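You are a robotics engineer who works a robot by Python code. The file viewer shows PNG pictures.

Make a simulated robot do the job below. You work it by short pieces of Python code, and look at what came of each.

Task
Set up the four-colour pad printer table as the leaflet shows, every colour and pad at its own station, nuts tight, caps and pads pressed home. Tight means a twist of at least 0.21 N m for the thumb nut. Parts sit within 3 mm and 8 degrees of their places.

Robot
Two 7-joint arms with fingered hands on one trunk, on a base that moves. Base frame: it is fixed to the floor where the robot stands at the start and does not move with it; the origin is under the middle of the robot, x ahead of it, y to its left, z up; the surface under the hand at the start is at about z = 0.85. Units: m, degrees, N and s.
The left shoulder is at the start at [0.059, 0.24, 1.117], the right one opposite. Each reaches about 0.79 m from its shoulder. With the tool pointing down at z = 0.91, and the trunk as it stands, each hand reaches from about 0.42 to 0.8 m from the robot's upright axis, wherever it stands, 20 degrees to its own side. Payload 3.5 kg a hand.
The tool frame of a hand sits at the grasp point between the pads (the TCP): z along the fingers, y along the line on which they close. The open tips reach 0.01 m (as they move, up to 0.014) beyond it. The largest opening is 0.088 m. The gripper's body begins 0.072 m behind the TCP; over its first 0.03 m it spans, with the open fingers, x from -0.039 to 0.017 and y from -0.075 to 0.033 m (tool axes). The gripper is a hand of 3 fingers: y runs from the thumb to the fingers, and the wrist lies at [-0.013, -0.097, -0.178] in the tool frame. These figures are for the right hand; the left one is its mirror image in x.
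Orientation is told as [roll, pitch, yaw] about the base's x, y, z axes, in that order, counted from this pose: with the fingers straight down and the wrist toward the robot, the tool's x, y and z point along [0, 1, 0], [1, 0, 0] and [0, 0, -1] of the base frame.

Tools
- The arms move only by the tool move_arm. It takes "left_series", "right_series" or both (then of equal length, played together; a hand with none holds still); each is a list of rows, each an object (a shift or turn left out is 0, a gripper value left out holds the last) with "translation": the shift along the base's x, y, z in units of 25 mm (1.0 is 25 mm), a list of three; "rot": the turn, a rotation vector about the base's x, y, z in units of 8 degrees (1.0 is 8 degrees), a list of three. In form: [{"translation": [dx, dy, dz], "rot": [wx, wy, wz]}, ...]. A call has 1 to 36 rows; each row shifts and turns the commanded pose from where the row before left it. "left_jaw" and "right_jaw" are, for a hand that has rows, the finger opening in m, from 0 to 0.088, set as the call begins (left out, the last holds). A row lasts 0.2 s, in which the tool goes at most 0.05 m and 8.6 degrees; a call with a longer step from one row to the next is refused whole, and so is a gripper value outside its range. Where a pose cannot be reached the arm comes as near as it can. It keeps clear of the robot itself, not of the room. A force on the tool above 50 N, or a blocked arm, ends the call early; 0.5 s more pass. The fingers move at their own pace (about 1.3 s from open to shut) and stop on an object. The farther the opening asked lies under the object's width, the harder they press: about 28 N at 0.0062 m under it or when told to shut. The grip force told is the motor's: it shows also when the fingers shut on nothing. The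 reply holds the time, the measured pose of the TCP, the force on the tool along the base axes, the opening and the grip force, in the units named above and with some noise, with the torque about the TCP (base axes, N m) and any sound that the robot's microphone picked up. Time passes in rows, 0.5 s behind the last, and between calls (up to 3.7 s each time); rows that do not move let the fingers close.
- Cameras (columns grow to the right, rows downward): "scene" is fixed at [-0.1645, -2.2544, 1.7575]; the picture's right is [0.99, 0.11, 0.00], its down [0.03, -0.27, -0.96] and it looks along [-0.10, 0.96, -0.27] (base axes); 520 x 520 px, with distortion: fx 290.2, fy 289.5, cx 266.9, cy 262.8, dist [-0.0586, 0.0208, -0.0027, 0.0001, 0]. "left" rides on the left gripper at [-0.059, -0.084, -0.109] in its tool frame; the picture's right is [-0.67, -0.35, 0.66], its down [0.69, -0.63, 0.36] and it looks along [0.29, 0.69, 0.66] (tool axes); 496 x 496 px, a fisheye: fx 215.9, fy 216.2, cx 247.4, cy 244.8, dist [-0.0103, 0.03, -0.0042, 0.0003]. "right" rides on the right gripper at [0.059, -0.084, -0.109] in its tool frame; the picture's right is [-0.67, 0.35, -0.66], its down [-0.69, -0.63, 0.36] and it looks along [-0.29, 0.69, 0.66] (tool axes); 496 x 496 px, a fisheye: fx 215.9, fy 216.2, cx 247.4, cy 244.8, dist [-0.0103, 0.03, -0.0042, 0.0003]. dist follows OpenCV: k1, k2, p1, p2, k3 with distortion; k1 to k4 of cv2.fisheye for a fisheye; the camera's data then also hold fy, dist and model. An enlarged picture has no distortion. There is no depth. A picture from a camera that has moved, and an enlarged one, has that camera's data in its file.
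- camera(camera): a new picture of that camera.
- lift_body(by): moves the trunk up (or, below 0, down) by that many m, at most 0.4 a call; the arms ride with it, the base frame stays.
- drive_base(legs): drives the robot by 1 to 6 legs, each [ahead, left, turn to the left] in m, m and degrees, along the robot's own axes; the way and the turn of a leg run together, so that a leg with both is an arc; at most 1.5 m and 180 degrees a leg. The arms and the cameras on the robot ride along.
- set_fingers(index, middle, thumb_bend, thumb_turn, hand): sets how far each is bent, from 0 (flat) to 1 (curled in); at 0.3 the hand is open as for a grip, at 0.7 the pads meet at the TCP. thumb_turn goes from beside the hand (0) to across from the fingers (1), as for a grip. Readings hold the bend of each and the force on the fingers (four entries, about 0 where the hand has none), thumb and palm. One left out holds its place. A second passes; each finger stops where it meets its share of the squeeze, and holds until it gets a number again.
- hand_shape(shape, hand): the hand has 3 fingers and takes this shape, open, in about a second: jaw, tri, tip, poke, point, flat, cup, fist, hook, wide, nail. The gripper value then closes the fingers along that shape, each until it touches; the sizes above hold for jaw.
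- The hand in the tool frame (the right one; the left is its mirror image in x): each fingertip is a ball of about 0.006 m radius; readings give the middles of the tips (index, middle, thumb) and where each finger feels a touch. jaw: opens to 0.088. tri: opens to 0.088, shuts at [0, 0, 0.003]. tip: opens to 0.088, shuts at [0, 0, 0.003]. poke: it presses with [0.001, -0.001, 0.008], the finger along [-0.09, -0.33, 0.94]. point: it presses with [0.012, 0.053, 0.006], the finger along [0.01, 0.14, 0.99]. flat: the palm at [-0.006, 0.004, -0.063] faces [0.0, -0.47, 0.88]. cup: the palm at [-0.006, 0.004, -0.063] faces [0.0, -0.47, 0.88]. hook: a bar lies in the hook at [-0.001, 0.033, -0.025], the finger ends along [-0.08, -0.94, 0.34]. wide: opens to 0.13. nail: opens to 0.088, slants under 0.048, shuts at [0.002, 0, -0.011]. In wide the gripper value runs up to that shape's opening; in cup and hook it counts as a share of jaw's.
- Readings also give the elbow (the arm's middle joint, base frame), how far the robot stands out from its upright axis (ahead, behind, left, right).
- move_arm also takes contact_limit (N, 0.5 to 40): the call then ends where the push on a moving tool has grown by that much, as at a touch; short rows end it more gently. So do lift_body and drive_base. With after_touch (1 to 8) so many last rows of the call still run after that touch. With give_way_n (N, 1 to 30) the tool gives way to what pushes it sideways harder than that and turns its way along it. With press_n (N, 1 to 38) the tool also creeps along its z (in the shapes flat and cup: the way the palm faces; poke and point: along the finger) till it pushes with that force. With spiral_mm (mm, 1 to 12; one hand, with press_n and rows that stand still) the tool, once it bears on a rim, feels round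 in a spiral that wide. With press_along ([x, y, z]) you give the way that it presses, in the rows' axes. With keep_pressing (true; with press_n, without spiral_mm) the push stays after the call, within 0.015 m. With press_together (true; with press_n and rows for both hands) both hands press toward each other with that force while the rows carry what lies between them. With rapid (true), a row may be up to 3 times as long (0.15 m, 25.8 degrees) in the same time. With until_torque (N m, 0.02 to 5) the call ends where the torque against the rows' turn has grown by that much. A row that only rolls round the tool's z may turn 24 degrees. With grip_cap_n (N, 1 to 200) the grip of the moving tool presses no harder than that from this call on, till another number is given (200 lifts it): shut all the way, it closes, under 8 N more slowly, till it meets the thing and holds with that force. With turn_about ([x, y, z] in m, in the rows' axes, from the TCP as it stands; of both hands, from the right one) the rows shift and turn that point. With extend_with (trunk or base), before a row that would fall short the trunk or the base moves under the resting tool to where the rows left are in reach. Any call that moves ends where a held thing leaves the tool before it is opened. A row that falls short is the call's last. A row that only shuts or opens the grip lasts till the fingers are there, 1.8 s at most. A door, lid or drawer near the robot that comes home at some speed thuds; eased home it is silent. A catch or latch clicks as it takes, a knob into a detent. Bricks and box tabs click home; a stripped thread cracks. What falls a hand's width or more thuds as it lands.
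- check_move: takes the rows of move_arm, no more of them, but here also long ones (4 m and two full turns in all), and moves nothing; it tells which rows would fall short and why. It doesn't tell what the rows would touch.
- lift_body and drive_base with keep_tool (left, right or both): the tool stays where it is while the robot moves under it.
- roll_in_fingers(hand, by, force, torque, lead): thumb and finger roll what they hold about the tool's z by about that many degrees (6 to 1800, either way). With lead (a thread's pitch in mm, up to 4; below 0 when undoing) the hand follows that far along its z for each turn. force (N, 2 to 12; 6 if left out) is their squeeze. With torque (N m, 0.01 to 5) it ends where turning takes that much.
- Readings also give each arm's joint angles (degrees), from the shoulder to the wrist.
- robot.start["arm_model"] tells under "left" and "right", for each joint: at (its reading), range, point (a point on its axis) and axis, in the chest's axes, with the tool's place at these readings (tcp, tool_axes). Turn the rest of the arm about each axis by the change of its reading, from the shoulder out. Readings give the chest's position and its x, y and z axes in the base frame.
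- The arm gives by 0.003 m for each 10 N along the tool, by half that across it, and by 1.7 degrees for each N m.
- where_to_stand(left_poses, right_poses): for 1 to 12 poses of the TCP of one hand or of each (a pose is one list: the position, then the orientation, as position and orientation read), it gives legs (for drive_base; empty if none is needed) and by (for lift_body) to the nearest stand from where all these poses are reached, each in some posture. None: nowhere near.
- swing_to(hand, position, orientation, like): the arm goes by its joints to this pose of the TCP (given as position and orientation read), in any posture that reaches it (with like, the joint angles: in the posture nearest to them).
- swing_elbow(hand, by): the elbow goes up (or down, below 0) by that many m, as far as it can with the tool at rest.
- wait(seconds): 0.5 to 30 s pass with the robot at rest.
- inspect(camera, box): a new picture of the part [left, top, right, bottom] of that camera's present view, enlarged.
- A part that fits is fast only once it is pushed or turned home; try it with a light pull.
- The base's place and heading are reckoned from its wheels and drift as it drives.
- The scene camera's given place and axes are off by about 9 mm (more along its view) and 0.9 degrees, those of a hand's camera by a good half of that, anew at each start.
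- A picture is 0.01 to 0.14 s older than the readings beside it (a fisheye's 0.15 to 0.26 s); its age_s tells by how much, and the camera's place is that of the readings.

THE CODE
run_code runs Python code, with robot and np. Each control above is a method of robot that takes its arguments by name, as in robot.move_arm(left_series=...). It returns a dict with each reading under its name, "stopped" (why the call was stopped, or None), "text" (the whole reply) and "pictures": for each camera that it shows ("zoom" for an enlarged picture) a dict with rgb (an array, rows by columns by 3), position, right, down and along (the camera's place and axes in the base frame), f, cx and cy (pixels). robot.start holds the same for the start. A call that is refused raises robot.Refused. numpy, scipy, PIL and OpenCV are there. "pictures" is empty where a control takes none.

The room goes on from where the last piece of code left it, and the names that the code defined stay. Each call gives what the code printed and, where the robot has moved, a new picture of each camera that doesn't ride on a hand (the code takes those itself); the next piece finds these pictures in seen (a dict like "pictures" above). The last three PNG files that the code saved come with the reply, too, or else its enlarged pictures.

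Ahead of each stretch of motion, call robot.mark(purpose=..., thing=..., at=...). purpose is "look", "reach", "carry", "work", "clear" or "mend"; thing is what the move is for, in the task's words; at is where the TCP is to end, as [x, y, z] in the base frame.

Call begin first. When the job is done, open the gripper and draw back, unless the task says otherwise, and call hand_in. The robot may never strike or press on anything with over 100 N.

Request:
begin()

```text
The code runs in /workdir/runs/start0.
time_s: 0.0
left_position: [0.393, 0.4179, 1.124]
left_orientation: [-0.2, 0.0, 0.0]
left_contact_force: [-0.8, 0.3, -0.3]
left_wrist_torque: [0.02, 0.0, 0.01]
left_width: 0.088
left_finger_force: 0.0
left_shape: jaw
left_bend: [0.3, 0.3, 0.3, 0.97]
left_finger forces: [0.1, 0.0, 0.0, 0.1, 0.0, 0.0]
left_fingertips: [[-0.005, 0.0484, 0.0016], [0.0089, 0.0503, 0.0034], [0.0003, -0.0498, 0.0011]]
left_joint angles: [-6.0, 93.1, 52.4, 117.4, 126.7, -107.0, 62.7]
left_elbow: [0.0792, 0.5395, 1.1509]
right_position: [0.339, 0.0417, 1.1459]
right_orientation: [0.0, 0.2, -0.1]
right_contact_force: [-0.7, -0.2, 0.1]
right_wrist_torque: [0.03, 0.0, 0.01]
right_width: 0.0875
right_finger_force: 0.0
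right_shape: jaw
right_bend: [0.3, 0.3, 0.3, 0.97]
right_finger forces: [0.0, 0.1, 0.0, 0.0, 0.0, 0.0]
right_fingertips: [[0.0052, 0.0495, 0.0017], [-0.01, 0.0506, 0.0037], [-0.0004, -0.0496, 0.0016]]
right_joint angles: [137.9, 39.9, -73.0, 118.0, -121.1, 114.3, -109.0]
right_elbow: [0.304, -0.2508, 1.3469]
trunk travel left (down, up): [-0.2, 0.255]
robot x, y, heading: [0.0025, 0.0021, -0.3]
stands out: [0.457, 0.23, 0.607, 0.312]
chest position: [0.0245, 0.0016, 1.1208]
chest axes: [[0.9849, -0.0003, -0.1732], [0.0, 1.0, -0.0017], [0.1732, 0.0017, 0.9849]]
at 0 s; pictures: scene
```

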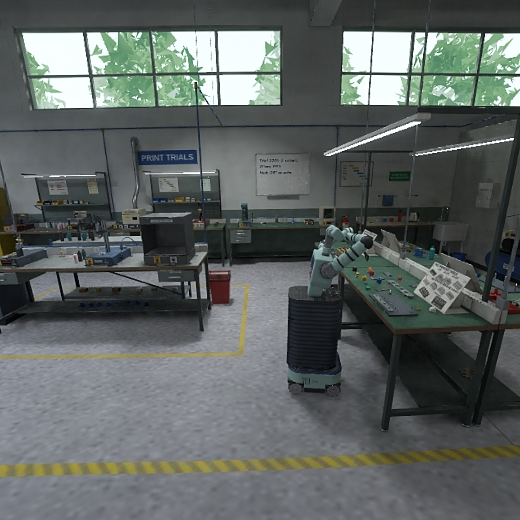

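```python
from PIL import Image
import cv2, json
def save(p,name,scale=1):
    im=Image.fromarray(np.asarray(p['rgb']).astype(np.uint8))
    if scale!=1: im=im.resize((int(im.width*scale),int(im.height*scale)),Image.LANCZOS)
    im.save(name)
r=robot.inspect(camera='scene',box=[340,230,480,370]); print(r['text']); save(r['pictures']['zoom'],'z1.png')
L0=robot.camera(camera='left')['pictures']['left']; save(L0,'l0.png',2)
R0=robot.camera(camera='right')['pictures']['right']; save(R0,'r0.png',2)
print({k:v for k,v in L0.items() if k!='rgb'})
print({k:v for k,v in R0.items() if k!='rgb'})
print(robot.start.keys()); print(robot.start['arm_model'])
```

```text
3.53 times; it has an f, cx and cy of its own
{'position': array([0.3091, 0.3599, 1.2328]), 'right': array([-0.3483, -0.6711, -0.6545]), 'down': array([-0.6304,  0.6845, -0.3663]), 'along': array([ 0.6938,  0.285 , -0.6614]), 'f': 215.9, 'cx': 247.4, 'cy': 244.8, 'fy': 216.2, 'dist': array([-0.0103,  0.03  , -0.0042,  0.0003]), 'model': 'fisheye', 'age_s': 0.247}
{'position': array([0.2558, 0.1011, 1.2545]), 'right': array([ 0.3503, -0.6692,  0.6553]), 'down': array([-0.6304, -0.6859, -0.3635]), 'along': array([ 0.6927, -0.2857, -0.6622]), 'f': 215.9, 'cx': 247.4, 'cy': 244.8, 'fy': 216.2, 'dist': array([-0.0103,  0.03  , -0.0042,  0.0003]), 'model': 'fisheye', 'age_s': 0.223}
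dict_keys(['stopped', 'text', 'time_s', 'left_position', 'left_orientation', 'left_contact_force', 'left_wrist_torque', 'left_width', 'left_finger_force', 'left_shape', 'left_bend', 'left_finger forces', 'left_fingertips', 'left_joint angles', 'left_elbow', 'right_position', 'right_orientation', 'right_contact_force', 'right_wrist_torque', 'right_width', 'right_finger_force', 'right_shape', 'right_bend', 'right_finger forces', 'right_fingertips', 'right_joint angles', 'right_elbow', 'trunk travel left (down, up)', 'robot x, y, heading', 'stands out', 'chest position', 'chest axes', 'pictures', 'arm_model'])
{'left': {'at': [-6.01, 93.08, 52.39, 117.4, 126.71, -106.97, 62.65], 'range': [[-66.0, 170.0], [-23.0, 147.0], [-147.0, 147.0], [2.0, 144.0], [-164.0, 164.0], [-164.0, 164.0], [-172.0, 172.0]], 'point': [[0.0371, 0.1711, 0.0011], [0.035, 0.2385, 0.0013], [0.0327, 0.3286, 0.0065], [0.047, 0.5383, 0.0394], [0.1122, 0.5197, 0.1072], [0.2329, 0.4264, 0.2277], [0.2732, 0.4265, 0.1903]], 'axis': [[0.001, -0.9548, -0.2971], [0.9947, 0.0314, -0.0976], [0.0259, -0.9981, -0.0566], [0.7274, 0.0577, -0.6838], [-0.6207, 0.4801, -0.6199], [-0.89, -0.3974, -0.2234], [-0.7321, -0.0018, 0.6812]], 'slides': [False, False, False, False, False, False, False], 'tcp': [0.3594, 0.4141, 0.0695], 'tool_axes': [[-0.0002, 1.0, 0.0025], [0.9846, -0.0003, 0.1748], [0.1748, 0.0025, -0.9846]]}, 'right': {'at': [137.95, 39.94, -73.01, 117.95, -121.09, 114.29, -109.01], 'range': [[-66.0, 170.0], [-23.0, 147.0], [-147.0, 147.0], [2.0, 144.0], [-164.0, 164.0], [-164.0, 164.0], [-172.0, 172.0]], 'point': [[0.0372, -0.1749, 0.0006], [0.0505, -0.2321, 0.0336], [0.1061, -0.2473, 0.1032], [0.2368, -0.2544, 0.2709], [0.229, -0.1589, 0.2755], [0.178, 0.0249, 0.2381], [0.2182, 0.025, 0.2006]], 'axis': [[-0.0004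, -0.9558, 0.2939], [0.7441, -0.1967, -0.6385], [0.6159, -0.1682, 0.7696], [-0.7872, -0.0942, 0.6094], [-0.2622, 0.9456, -0.1925], [-0.1931, 0.2842, -0.9391], [0.7311, 0.0023, -0.6822]], 'slides': [False, False, False, False, False, False, False], 'tcp': [0.3042, 0.0381, 0.0798], 'tool_axes': [[-0.0008, 1.0, 0.0025], [0.9849, 0.0004, 0.1733], [0.1733, 0.0026, -0.9849]]}}
at 0 s; pictures: z1.png, l0.png, r0.png
```

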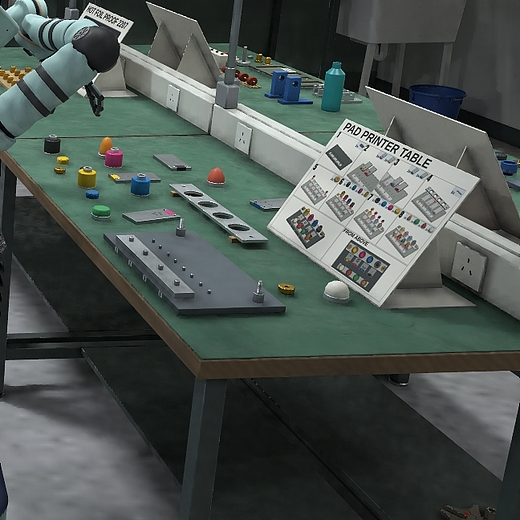

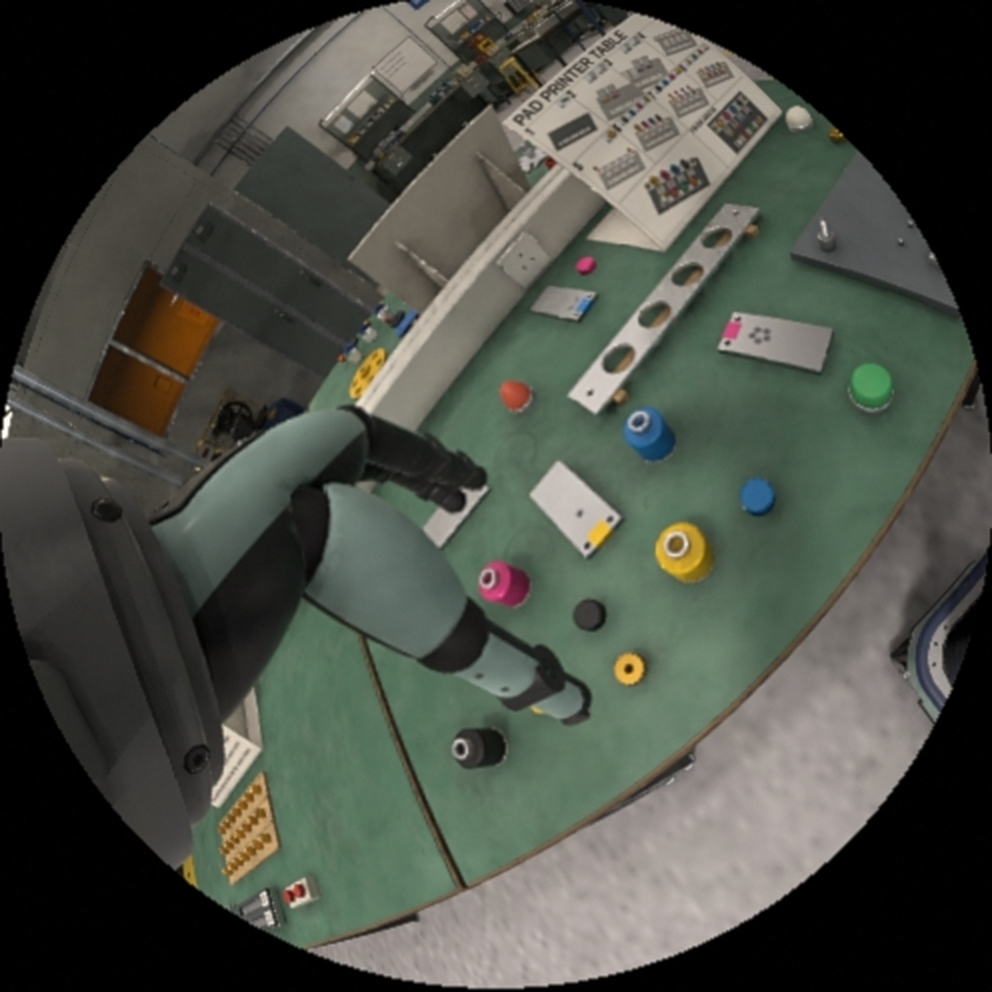

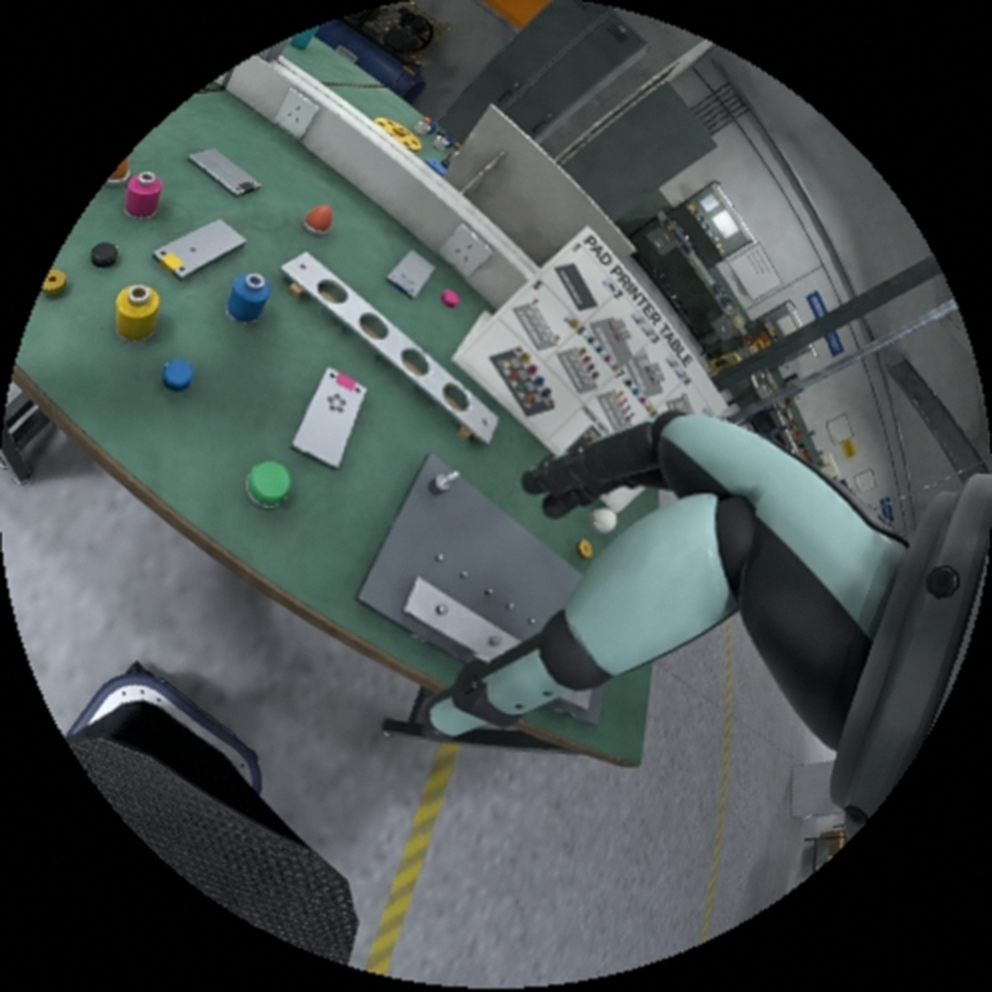

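```python
def insp(cam,box,name=None,scale=1):
    r=robot.inspect(camera=cam,box=[int(round(b)) for b in box]); p=r['pictures']['zoom']
    if name: save(p,name,scale)
    return p
p=insp('scene',[410,258,474,316],'a.png',2)
p=insp('left',[248,3,398,133],'b.png',2)
p=insp('right',[222,108,372,258],'c.png',2)
print({k:v for k,v in p.items() if k!='rgb'}, p['rgb'].shape)
```

```text
{'position': array([0.2558, 0.1011, 1.2545]), 'right': array([ 0.3503, -0.6692,  0.6553]), 'down': array([-0.6304, -0.6859, -0.3635]), 'along': array([ 0.6927, -0.2857, -0.6622]), 'f': 544.6, 'cx': 76.0, 'cy': 458.3, 'age_s': 0.223} (496, 496, 3)
at 0 s; pictures: a.png, b.png, c.png
```

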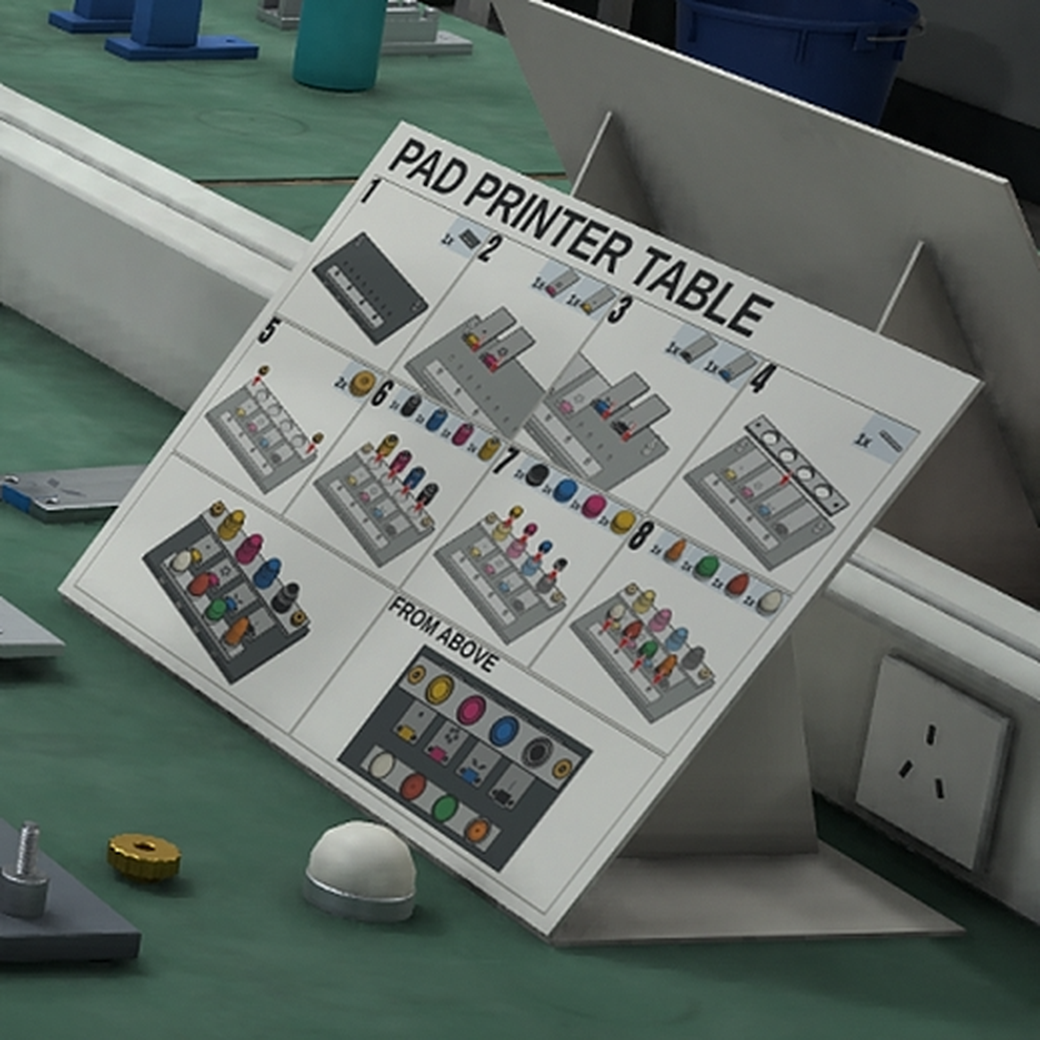

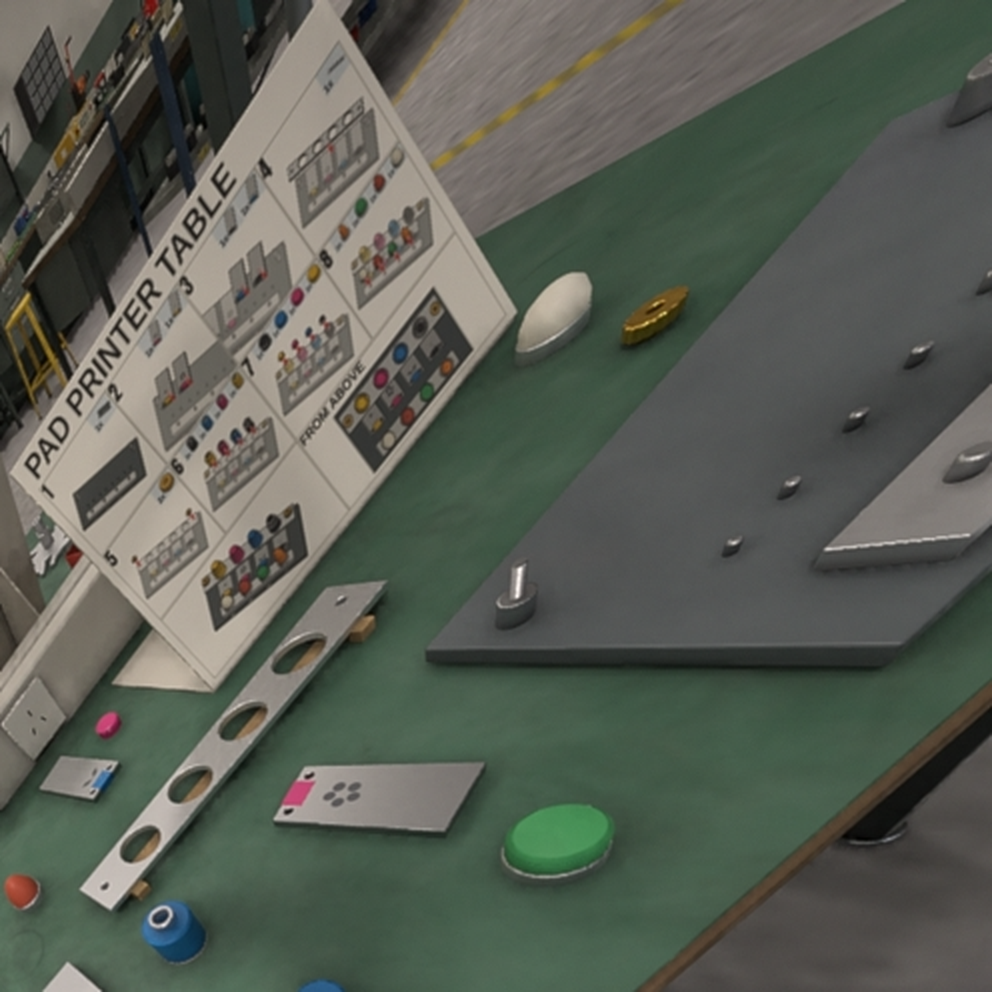

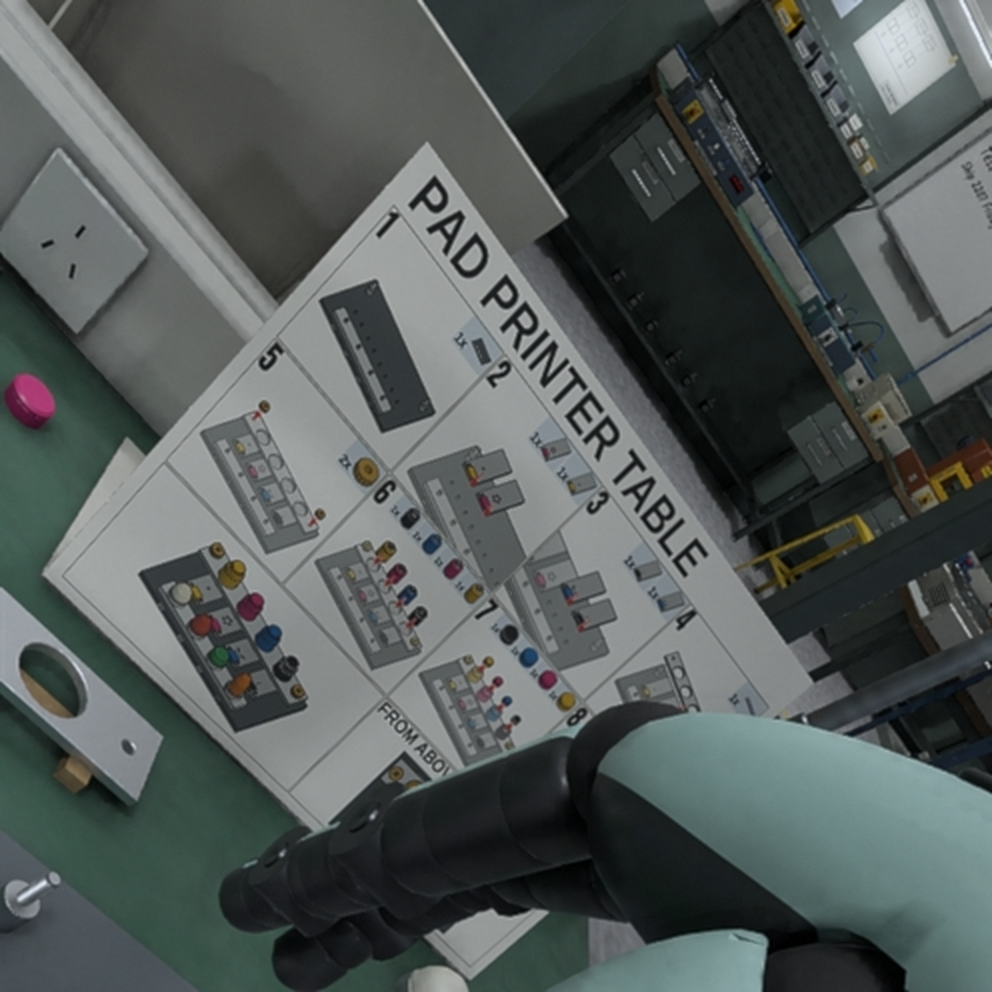

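```python
def cam_axes(p):
    return np.array([p['right'],p['down'],p['along']],float)
def proj(p,P):
    P=np.asarray(P,float); sh=P.shape[:-1]; Q=(P.reshape(-1,3)-p['position'])@cam_axes(p).T
    f=p['f']; fy=p.get('fy',f); m=p.get('model'); d=p.get('dist')
    if m=='fisheye':
        r=np.hypot(Q[:,0],Q[:,1]); th=np.arctan2(r,Q[:,2])
        td=th*(1+d[0]*th**2+d[1]*th**4+d[2]*th**6+d[3]*th**8)
        s=td/np.maximum(r,1e-12); x=Q[:,0]*s; y=Q[:,1]*s
    else:
        zz=np.where(Q[:,2]>1e-6,Q[:,2],1e-6)
        x=Q[:,0]/zz; y=Q[:,1]/zz
        if d is not None:
            r2=x*x+y*y; k=1+d[0]*r2+d[1]*r2**2+d[4]*r2**3
            x,y=x*k+2*d[2]*x*y+d[3]*(r2+2*x*x), y*k+d[2]*(r2+2*y*y)+2*d[3]*x*y
    return np.stack([f*x+p['cx'],fy*y+p['cy']],-1).reshape(*sh,2)
def ray(p,uv):
    u,v=uv; f=p['f']; fy=p.get('fy',f); m=p.get('model'); d=p.get('dist')
    x=(u-p['cx'])/f; y=(v-p['cy'])/fy
    if m=='fisheye':
        td=np.hypot(x,y); th=td
        for _ in range(20):
            th=th-(th*(1+d[0]*th**2+d[1]*th**4+d[2]*th**6+d[3]*th**8)-td)/(1+3*d[0]*th**2+5*d[1]*th**4+7*d[2]*th**6+9*d[3]*th**8)
        s=np.sin(th)/max(td,1e-12); q=np.array([x*s,y*s,np.cos(th)])
    else:
        if d is not None:
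            K=np.array([[f,0,p['cx']],[0,fy,p['cy']],[0,0,1]])
            x,y=cv2.undistortPoints(np.array([[[u,v]]],float),K,np.array(d,float))[0,0]
        q=np.array([x,y,1.]); q/=np.linalg.norm(q)
    w=q@cam_axes(p); return w/np.linalg.norm(w)
def back(p,uv,z):
    r=ray(p,uv); return p['position']+r*(z-p['position'][2])/r[2]
def tri(*obs):
    A=np.zeros((3,3)); b=np.zeros(3)
    for p,uv in obs:
        r=ray(p,uv); M=np.eye(3)-np.outer(r,r); A+=M; b+=M@p['position']
    X=np.linalg.solve(A,b)
    res=[np.linalg.norm(np.cross(X-p['position'],ray(p,uv))) for p,uv in obs]
    return X,res
def sample(p,P):
    uv=proj(p,P).astype(np.float32)
    return cv2.remap(np.asarray(p['rgb']).astype(np.uint8),uv[...,0],uv[...,1],cv2.INTER_CUBIC,borderMode=cv2.BORDER_CONSTANT)
def ortho(p,xr,yr,z,res=0.001,name=None,grid=0.05):
    xs=np.arange(xr[1],xr[0],-res); ys=np.arange(yr[1],yr[0],-res)
    X,Y=np.meshgrid(xs,ys,indexing='ij'); P=np.stack([X,Y,np.full_like(X,z)],-1)
    im=sample(p,P).copy()
    if grid:
        for gx in np.arange(np.ceil(xr[0]/grid)*grid,xr[1],grid):
            r_=int(round((xr[1]-gx)/res)); cv2.line(im,(0,r_),(10,r_),(255,255,0),1); cv2.putText(im,'%.3f'%gx,(12,r_+4),0,0.38,(255,255,0),1,cv2.LINE_AA)
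            for gy in np.arange(np.ceil(yr[0]/grid)*grid,yr[1],grid):
                c=int(round((yr[1]-gy)/res)); cv2.drawMarker(im,(c,r_),(255,255,0),cv2.MARKER_CROSS,5,1)
        for gy in np.arange(np.ceil(yr[0]/grid)*grid,yr[1],grid):
            c=int(round((yr[1]-gy)/res)); cv2.line(im,(c,0),(c,10),(255,255,0),1); cv2.putText(im,'%.3f'%gy,(c-18,22),0,0.38,(255,255,0),1,cv2.LINE_AA)
    if name: Image.fromarray(im).save(name)
    return im
# leaflet corners by triangulation (left zoom b, right zoom c, scene zoom a)
pa=insp('scene',[410,258,474,316]); pb=insp('left',[248,3,398,133]); pc=insp('right',[222,108,372,258])
TL=tri((pb,(11/2,475/2)),(pc,(428/2,142/2)),(pa,(402/2,121/2))); BL=tri((pb,(213/2,690/2)),(pc,(43/2,574/2)),(pa,(57/2,592/2)))
BR=tri((pb,(517/2,313/2)),(pc,(471/2,976/2)),(pa,(553/2,934/2)));TR=tri((pc,(812/2,680/2)),(pa,(984/2,381/2)))
print(TL,BL,BR,TR)
ortho(L0,(0.3,0.85),(-0.45,0.65),0.85,0.001,'ol.png'); ortho(R0,(0.3,0.85),(-0.55,0.55),0.85,0.001,'or.png')
```

```text
(array([0.96833985, 0.12274728, 1.11533165]), [np.float64(0.010315120012125843), np.float64(0.003154153452792426), np.float64(0.008981473700012108)]) (array([0.81923155, 0.10328306, 0.85215256]), [np.float64(0.009166462748159042), np.float64(0.004312861610592535), np.float64(0.009907067788418168)]) (array([ 0.87560712, -0.31570955,  0.85438839]), [np.float64(0.014184474600579849), np.float64(0.005519053367495995), np.float64(0.012774028150546185)]) (array([ 1.02388634, -0.29724483,  1.12205137]), [np.float64(0.004786899585237235), np.float64(0.004786899585237169)])
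at 0 s; pictures: ol.png, or.png
```

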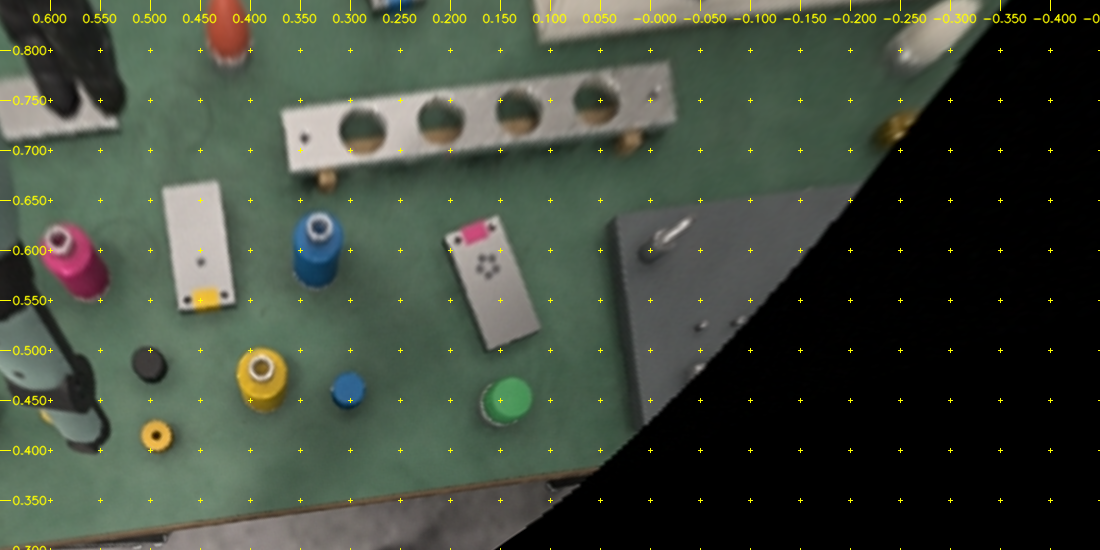

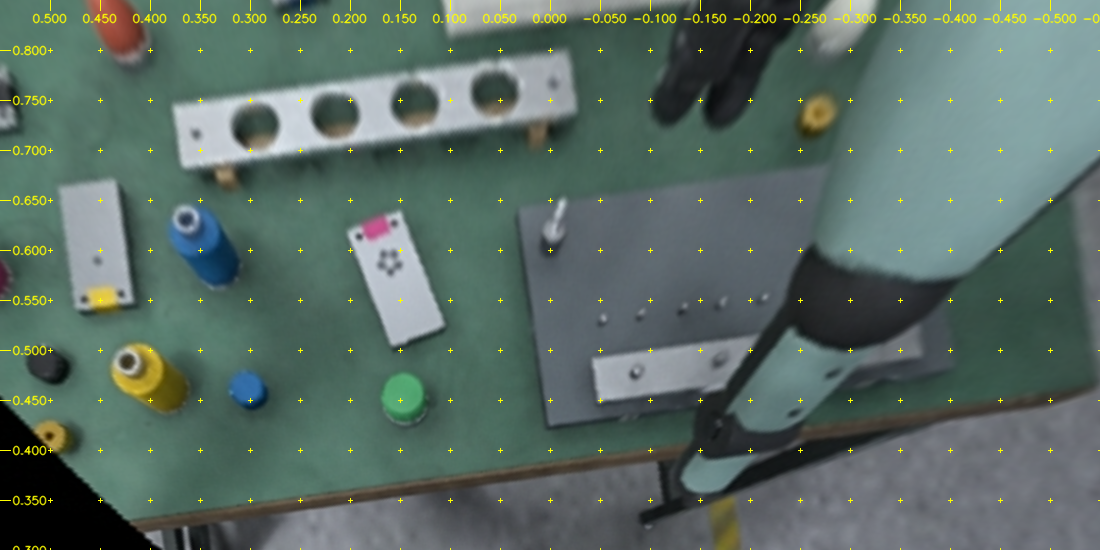

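```python
def zoom_at(cam,P,half=40,p=None):
    if p is None: p=robot.camera(camera=cam)['pictures'][cam]
    u,v=proj(p,np.array(P,float)); W=p['rgb'].shape[0]
    u=np.clip(u,half,W-half); v=np.clip(v,half,W-half)
    return insp(cam,[u-half,v-half,u+half,v+half])
def mosaic(cam,P,half=40,p=None,step=None):
    # P: HxWx3 world points -> sharp picture out of enlarged tiles
    if p is None: p=robot.camera(camera=cam)['pictures'][cam]
    W=p['rgb'].shape[0]; uv=proj(p,P); out=sample(p,P).copy(); step=step or int(half*1.7)
    ok=(uv[...,0]>0)&(uv[...,0]<W)&(uv[...,1]>0)&(uv[...,1]<W)
    if not ok.any(): return out
    u0=uv[...,0][ok].min(); v0=uv[...,1][ok].min()
    iu=((uv[...,0]-u0)//step).astype(int); iv=((uv[...,1]-v0)//step).astype(int)
    for a,b in sorted(set(zip(iu[ok].ravel().tolist(),iv[ok].ravel().tolist()))):
        m=ok&(iu==a)&(iv==b)
        u=np.clip(u0+(a+.5)*step,half,W-half); v=np.clip(v0+(b+.5)*step,half,W-half)
        try: z=insp(cam,[u-half,v-half,u+half,v+half])
        except Exception as e: continue
        z=dict(z)
        for k in('position','right','down','along'): z[k]=p[k]
        q=proj(z,P); H_,W_=z['rgb'].shape[:2]
        m2=m&(q[...,0]>=0)&(q[...,0]<=W_-1)&(q[...,1]>=0)&(q[...,1]<=H_-1)
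        s=sample(z,P); out[m2]=s[m2]
    return out
def quad(TL,TR,BL,w,h):
    a,b=np.meshgrid(np.linspace(0,1,w),np.linspace(0,1,h))
    return TL+a[...,None]*(TR-TL)+b[...,None]*(BL-TL)
tl,bl,br=TL[0],BL[0],BR[0]; tr=tl+br-bl
Q=quad(tl,tr,bl,1500,1080)
Image.fromarray(mosaic('right',Q)).save('a.png')
Image.fromarray(mosaic('left',Q)).save('b.png')
Image.fromarray(mosaic('scene',Q,half=20)).save('c.png')
```

```text
at 0 s; pictures: a.png, b.png, c.png
```

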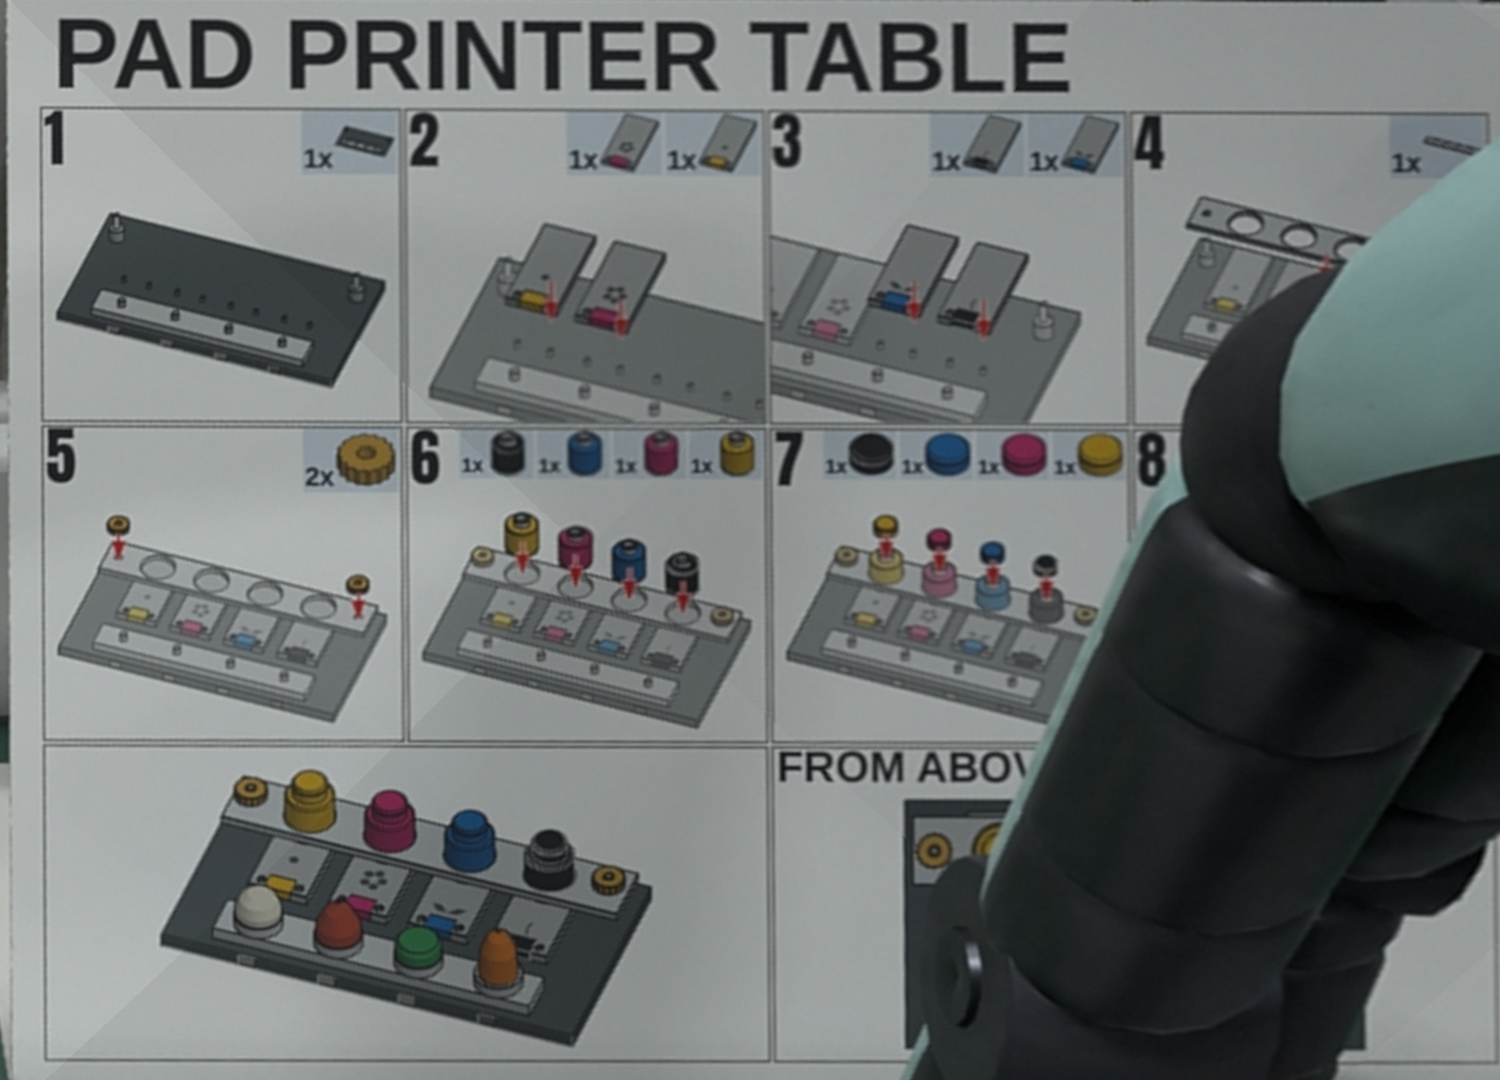

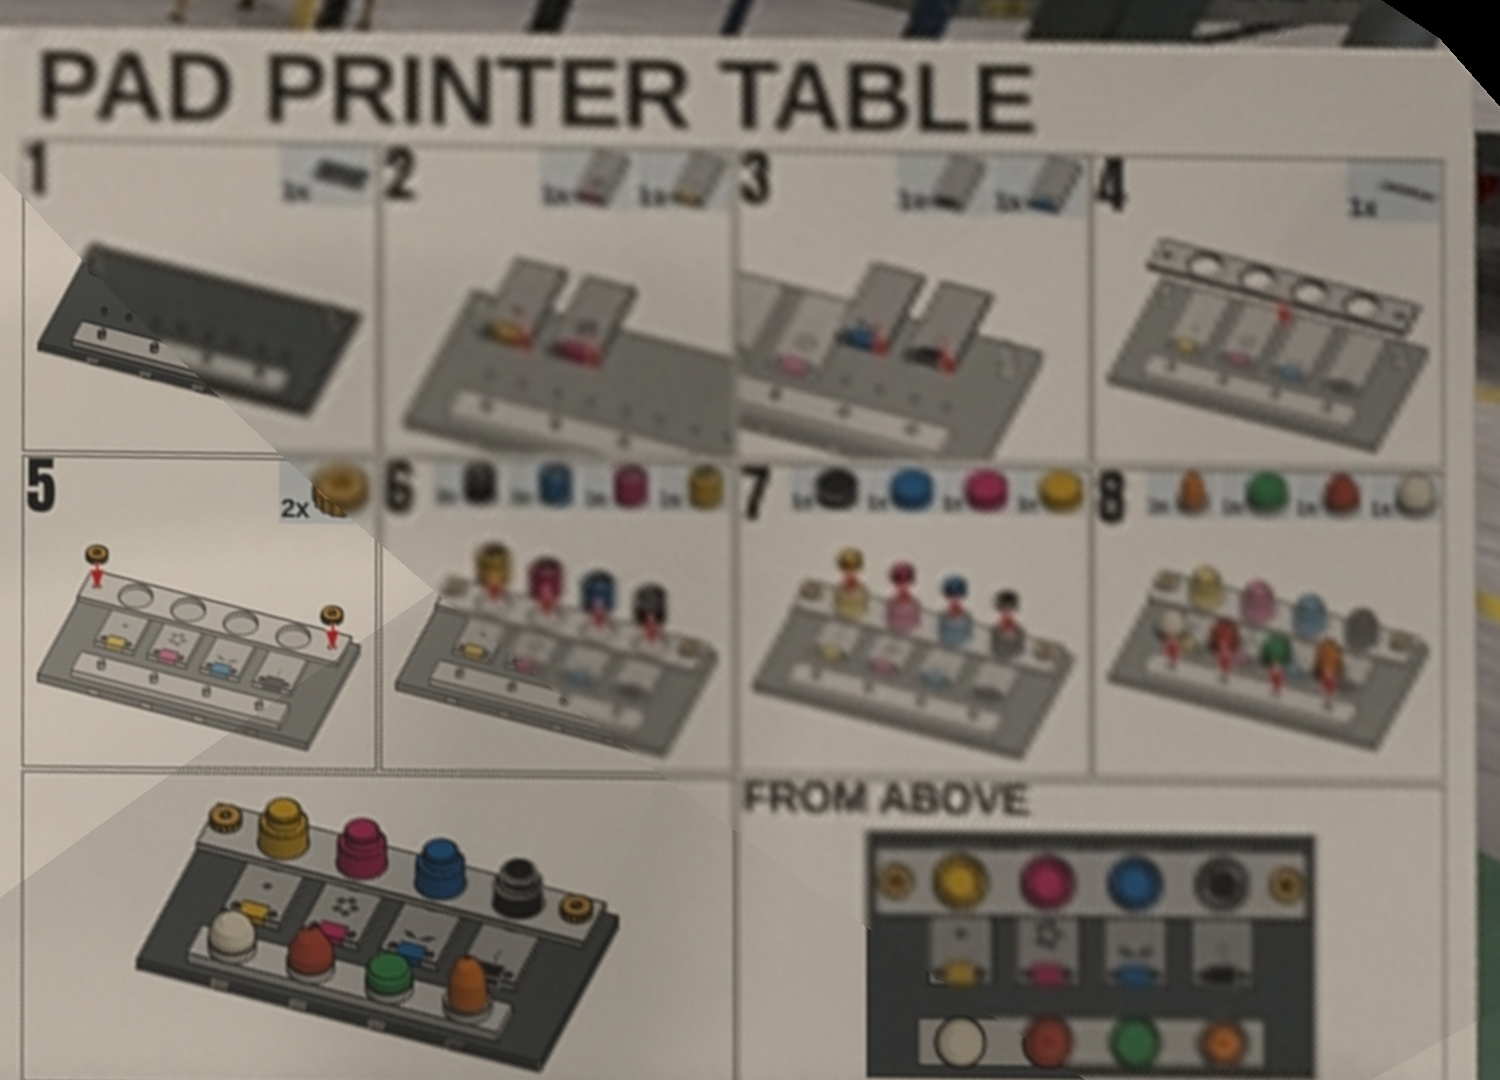

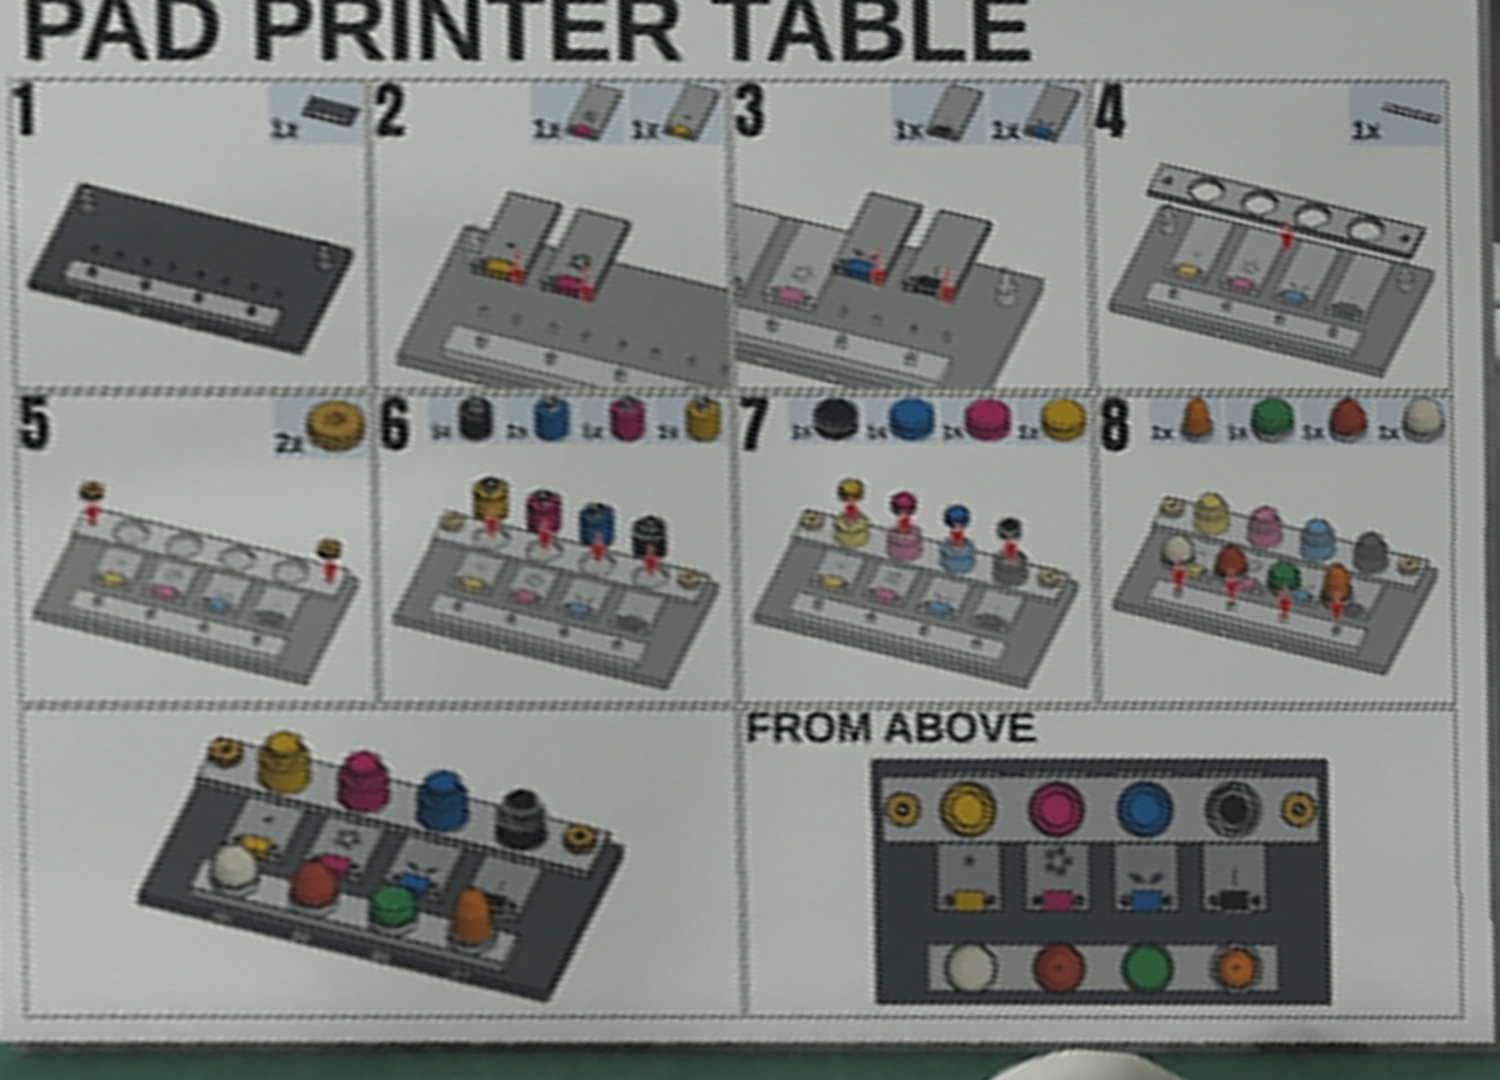

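```python
def grid_pts(xr,yr,z,res):
    xs=np.arange(xr[1],xr[0],-res); ys=np.arange(yr[1],yr[0],-res)
    X,Y=np.meshgrid(xs,ys,indexing='ij'); return np.stack([X,Y,np.full_like(X,z)],-1)
def deco(im,xr,yr,res,grid):
    im=im.copy()
    for gx in np.arange(np.ceil(xr[0]/grid)*grid,xr[1],grid):
        r_=int(round((xr[1]-gx)/res)); cv2.putText(im,'%.3f'%gx,(2,r_+4),0,0.4,(255,255,0),1,cv2.LINE_AA)
        for gy in np.arange(np.ceil(yr[0]/grid)*grid,yr[1],grid):
            c=int(round((yr[1]-gy)/res)); cv2.drawMarker(im,(c,r_),(255,255,0),cv2.MARKER_CROSS,5,1)
    for gy in np.arange(np.ceil(yr[0]/grid)*grid,yr[1],grid):
        c=int(round((yr[1]-gy)/res)); cv2.putText(im,'%.3f'%gy,(c-18,12),0,0.4,(255,255,0),1,cv2.LINE_AA)
    return im
def top(cam,xr,yr,z,res,name=None,grid=0.05,half=40,p=None):
    im=mosaic(cam,grid_pts(xr,yr,z,res),half=half,p=p)
    if name: Image.fromarray(deco(im,xr,yr,res,grid) if grid else im).save(name)
    return im
TL0=top('left',(0.3,1.0),(-0.1,0.8),0.85,0.0006,'a.png')
TR0=top('right',(0.3,1.0),(-0.4,0.8),0.85,0.0007,'b.png')
p=insp('scene',[345,255,432,322],'c.png',2)
```

```text
at 0 s; pictures: a.png, b.png, c.png
```

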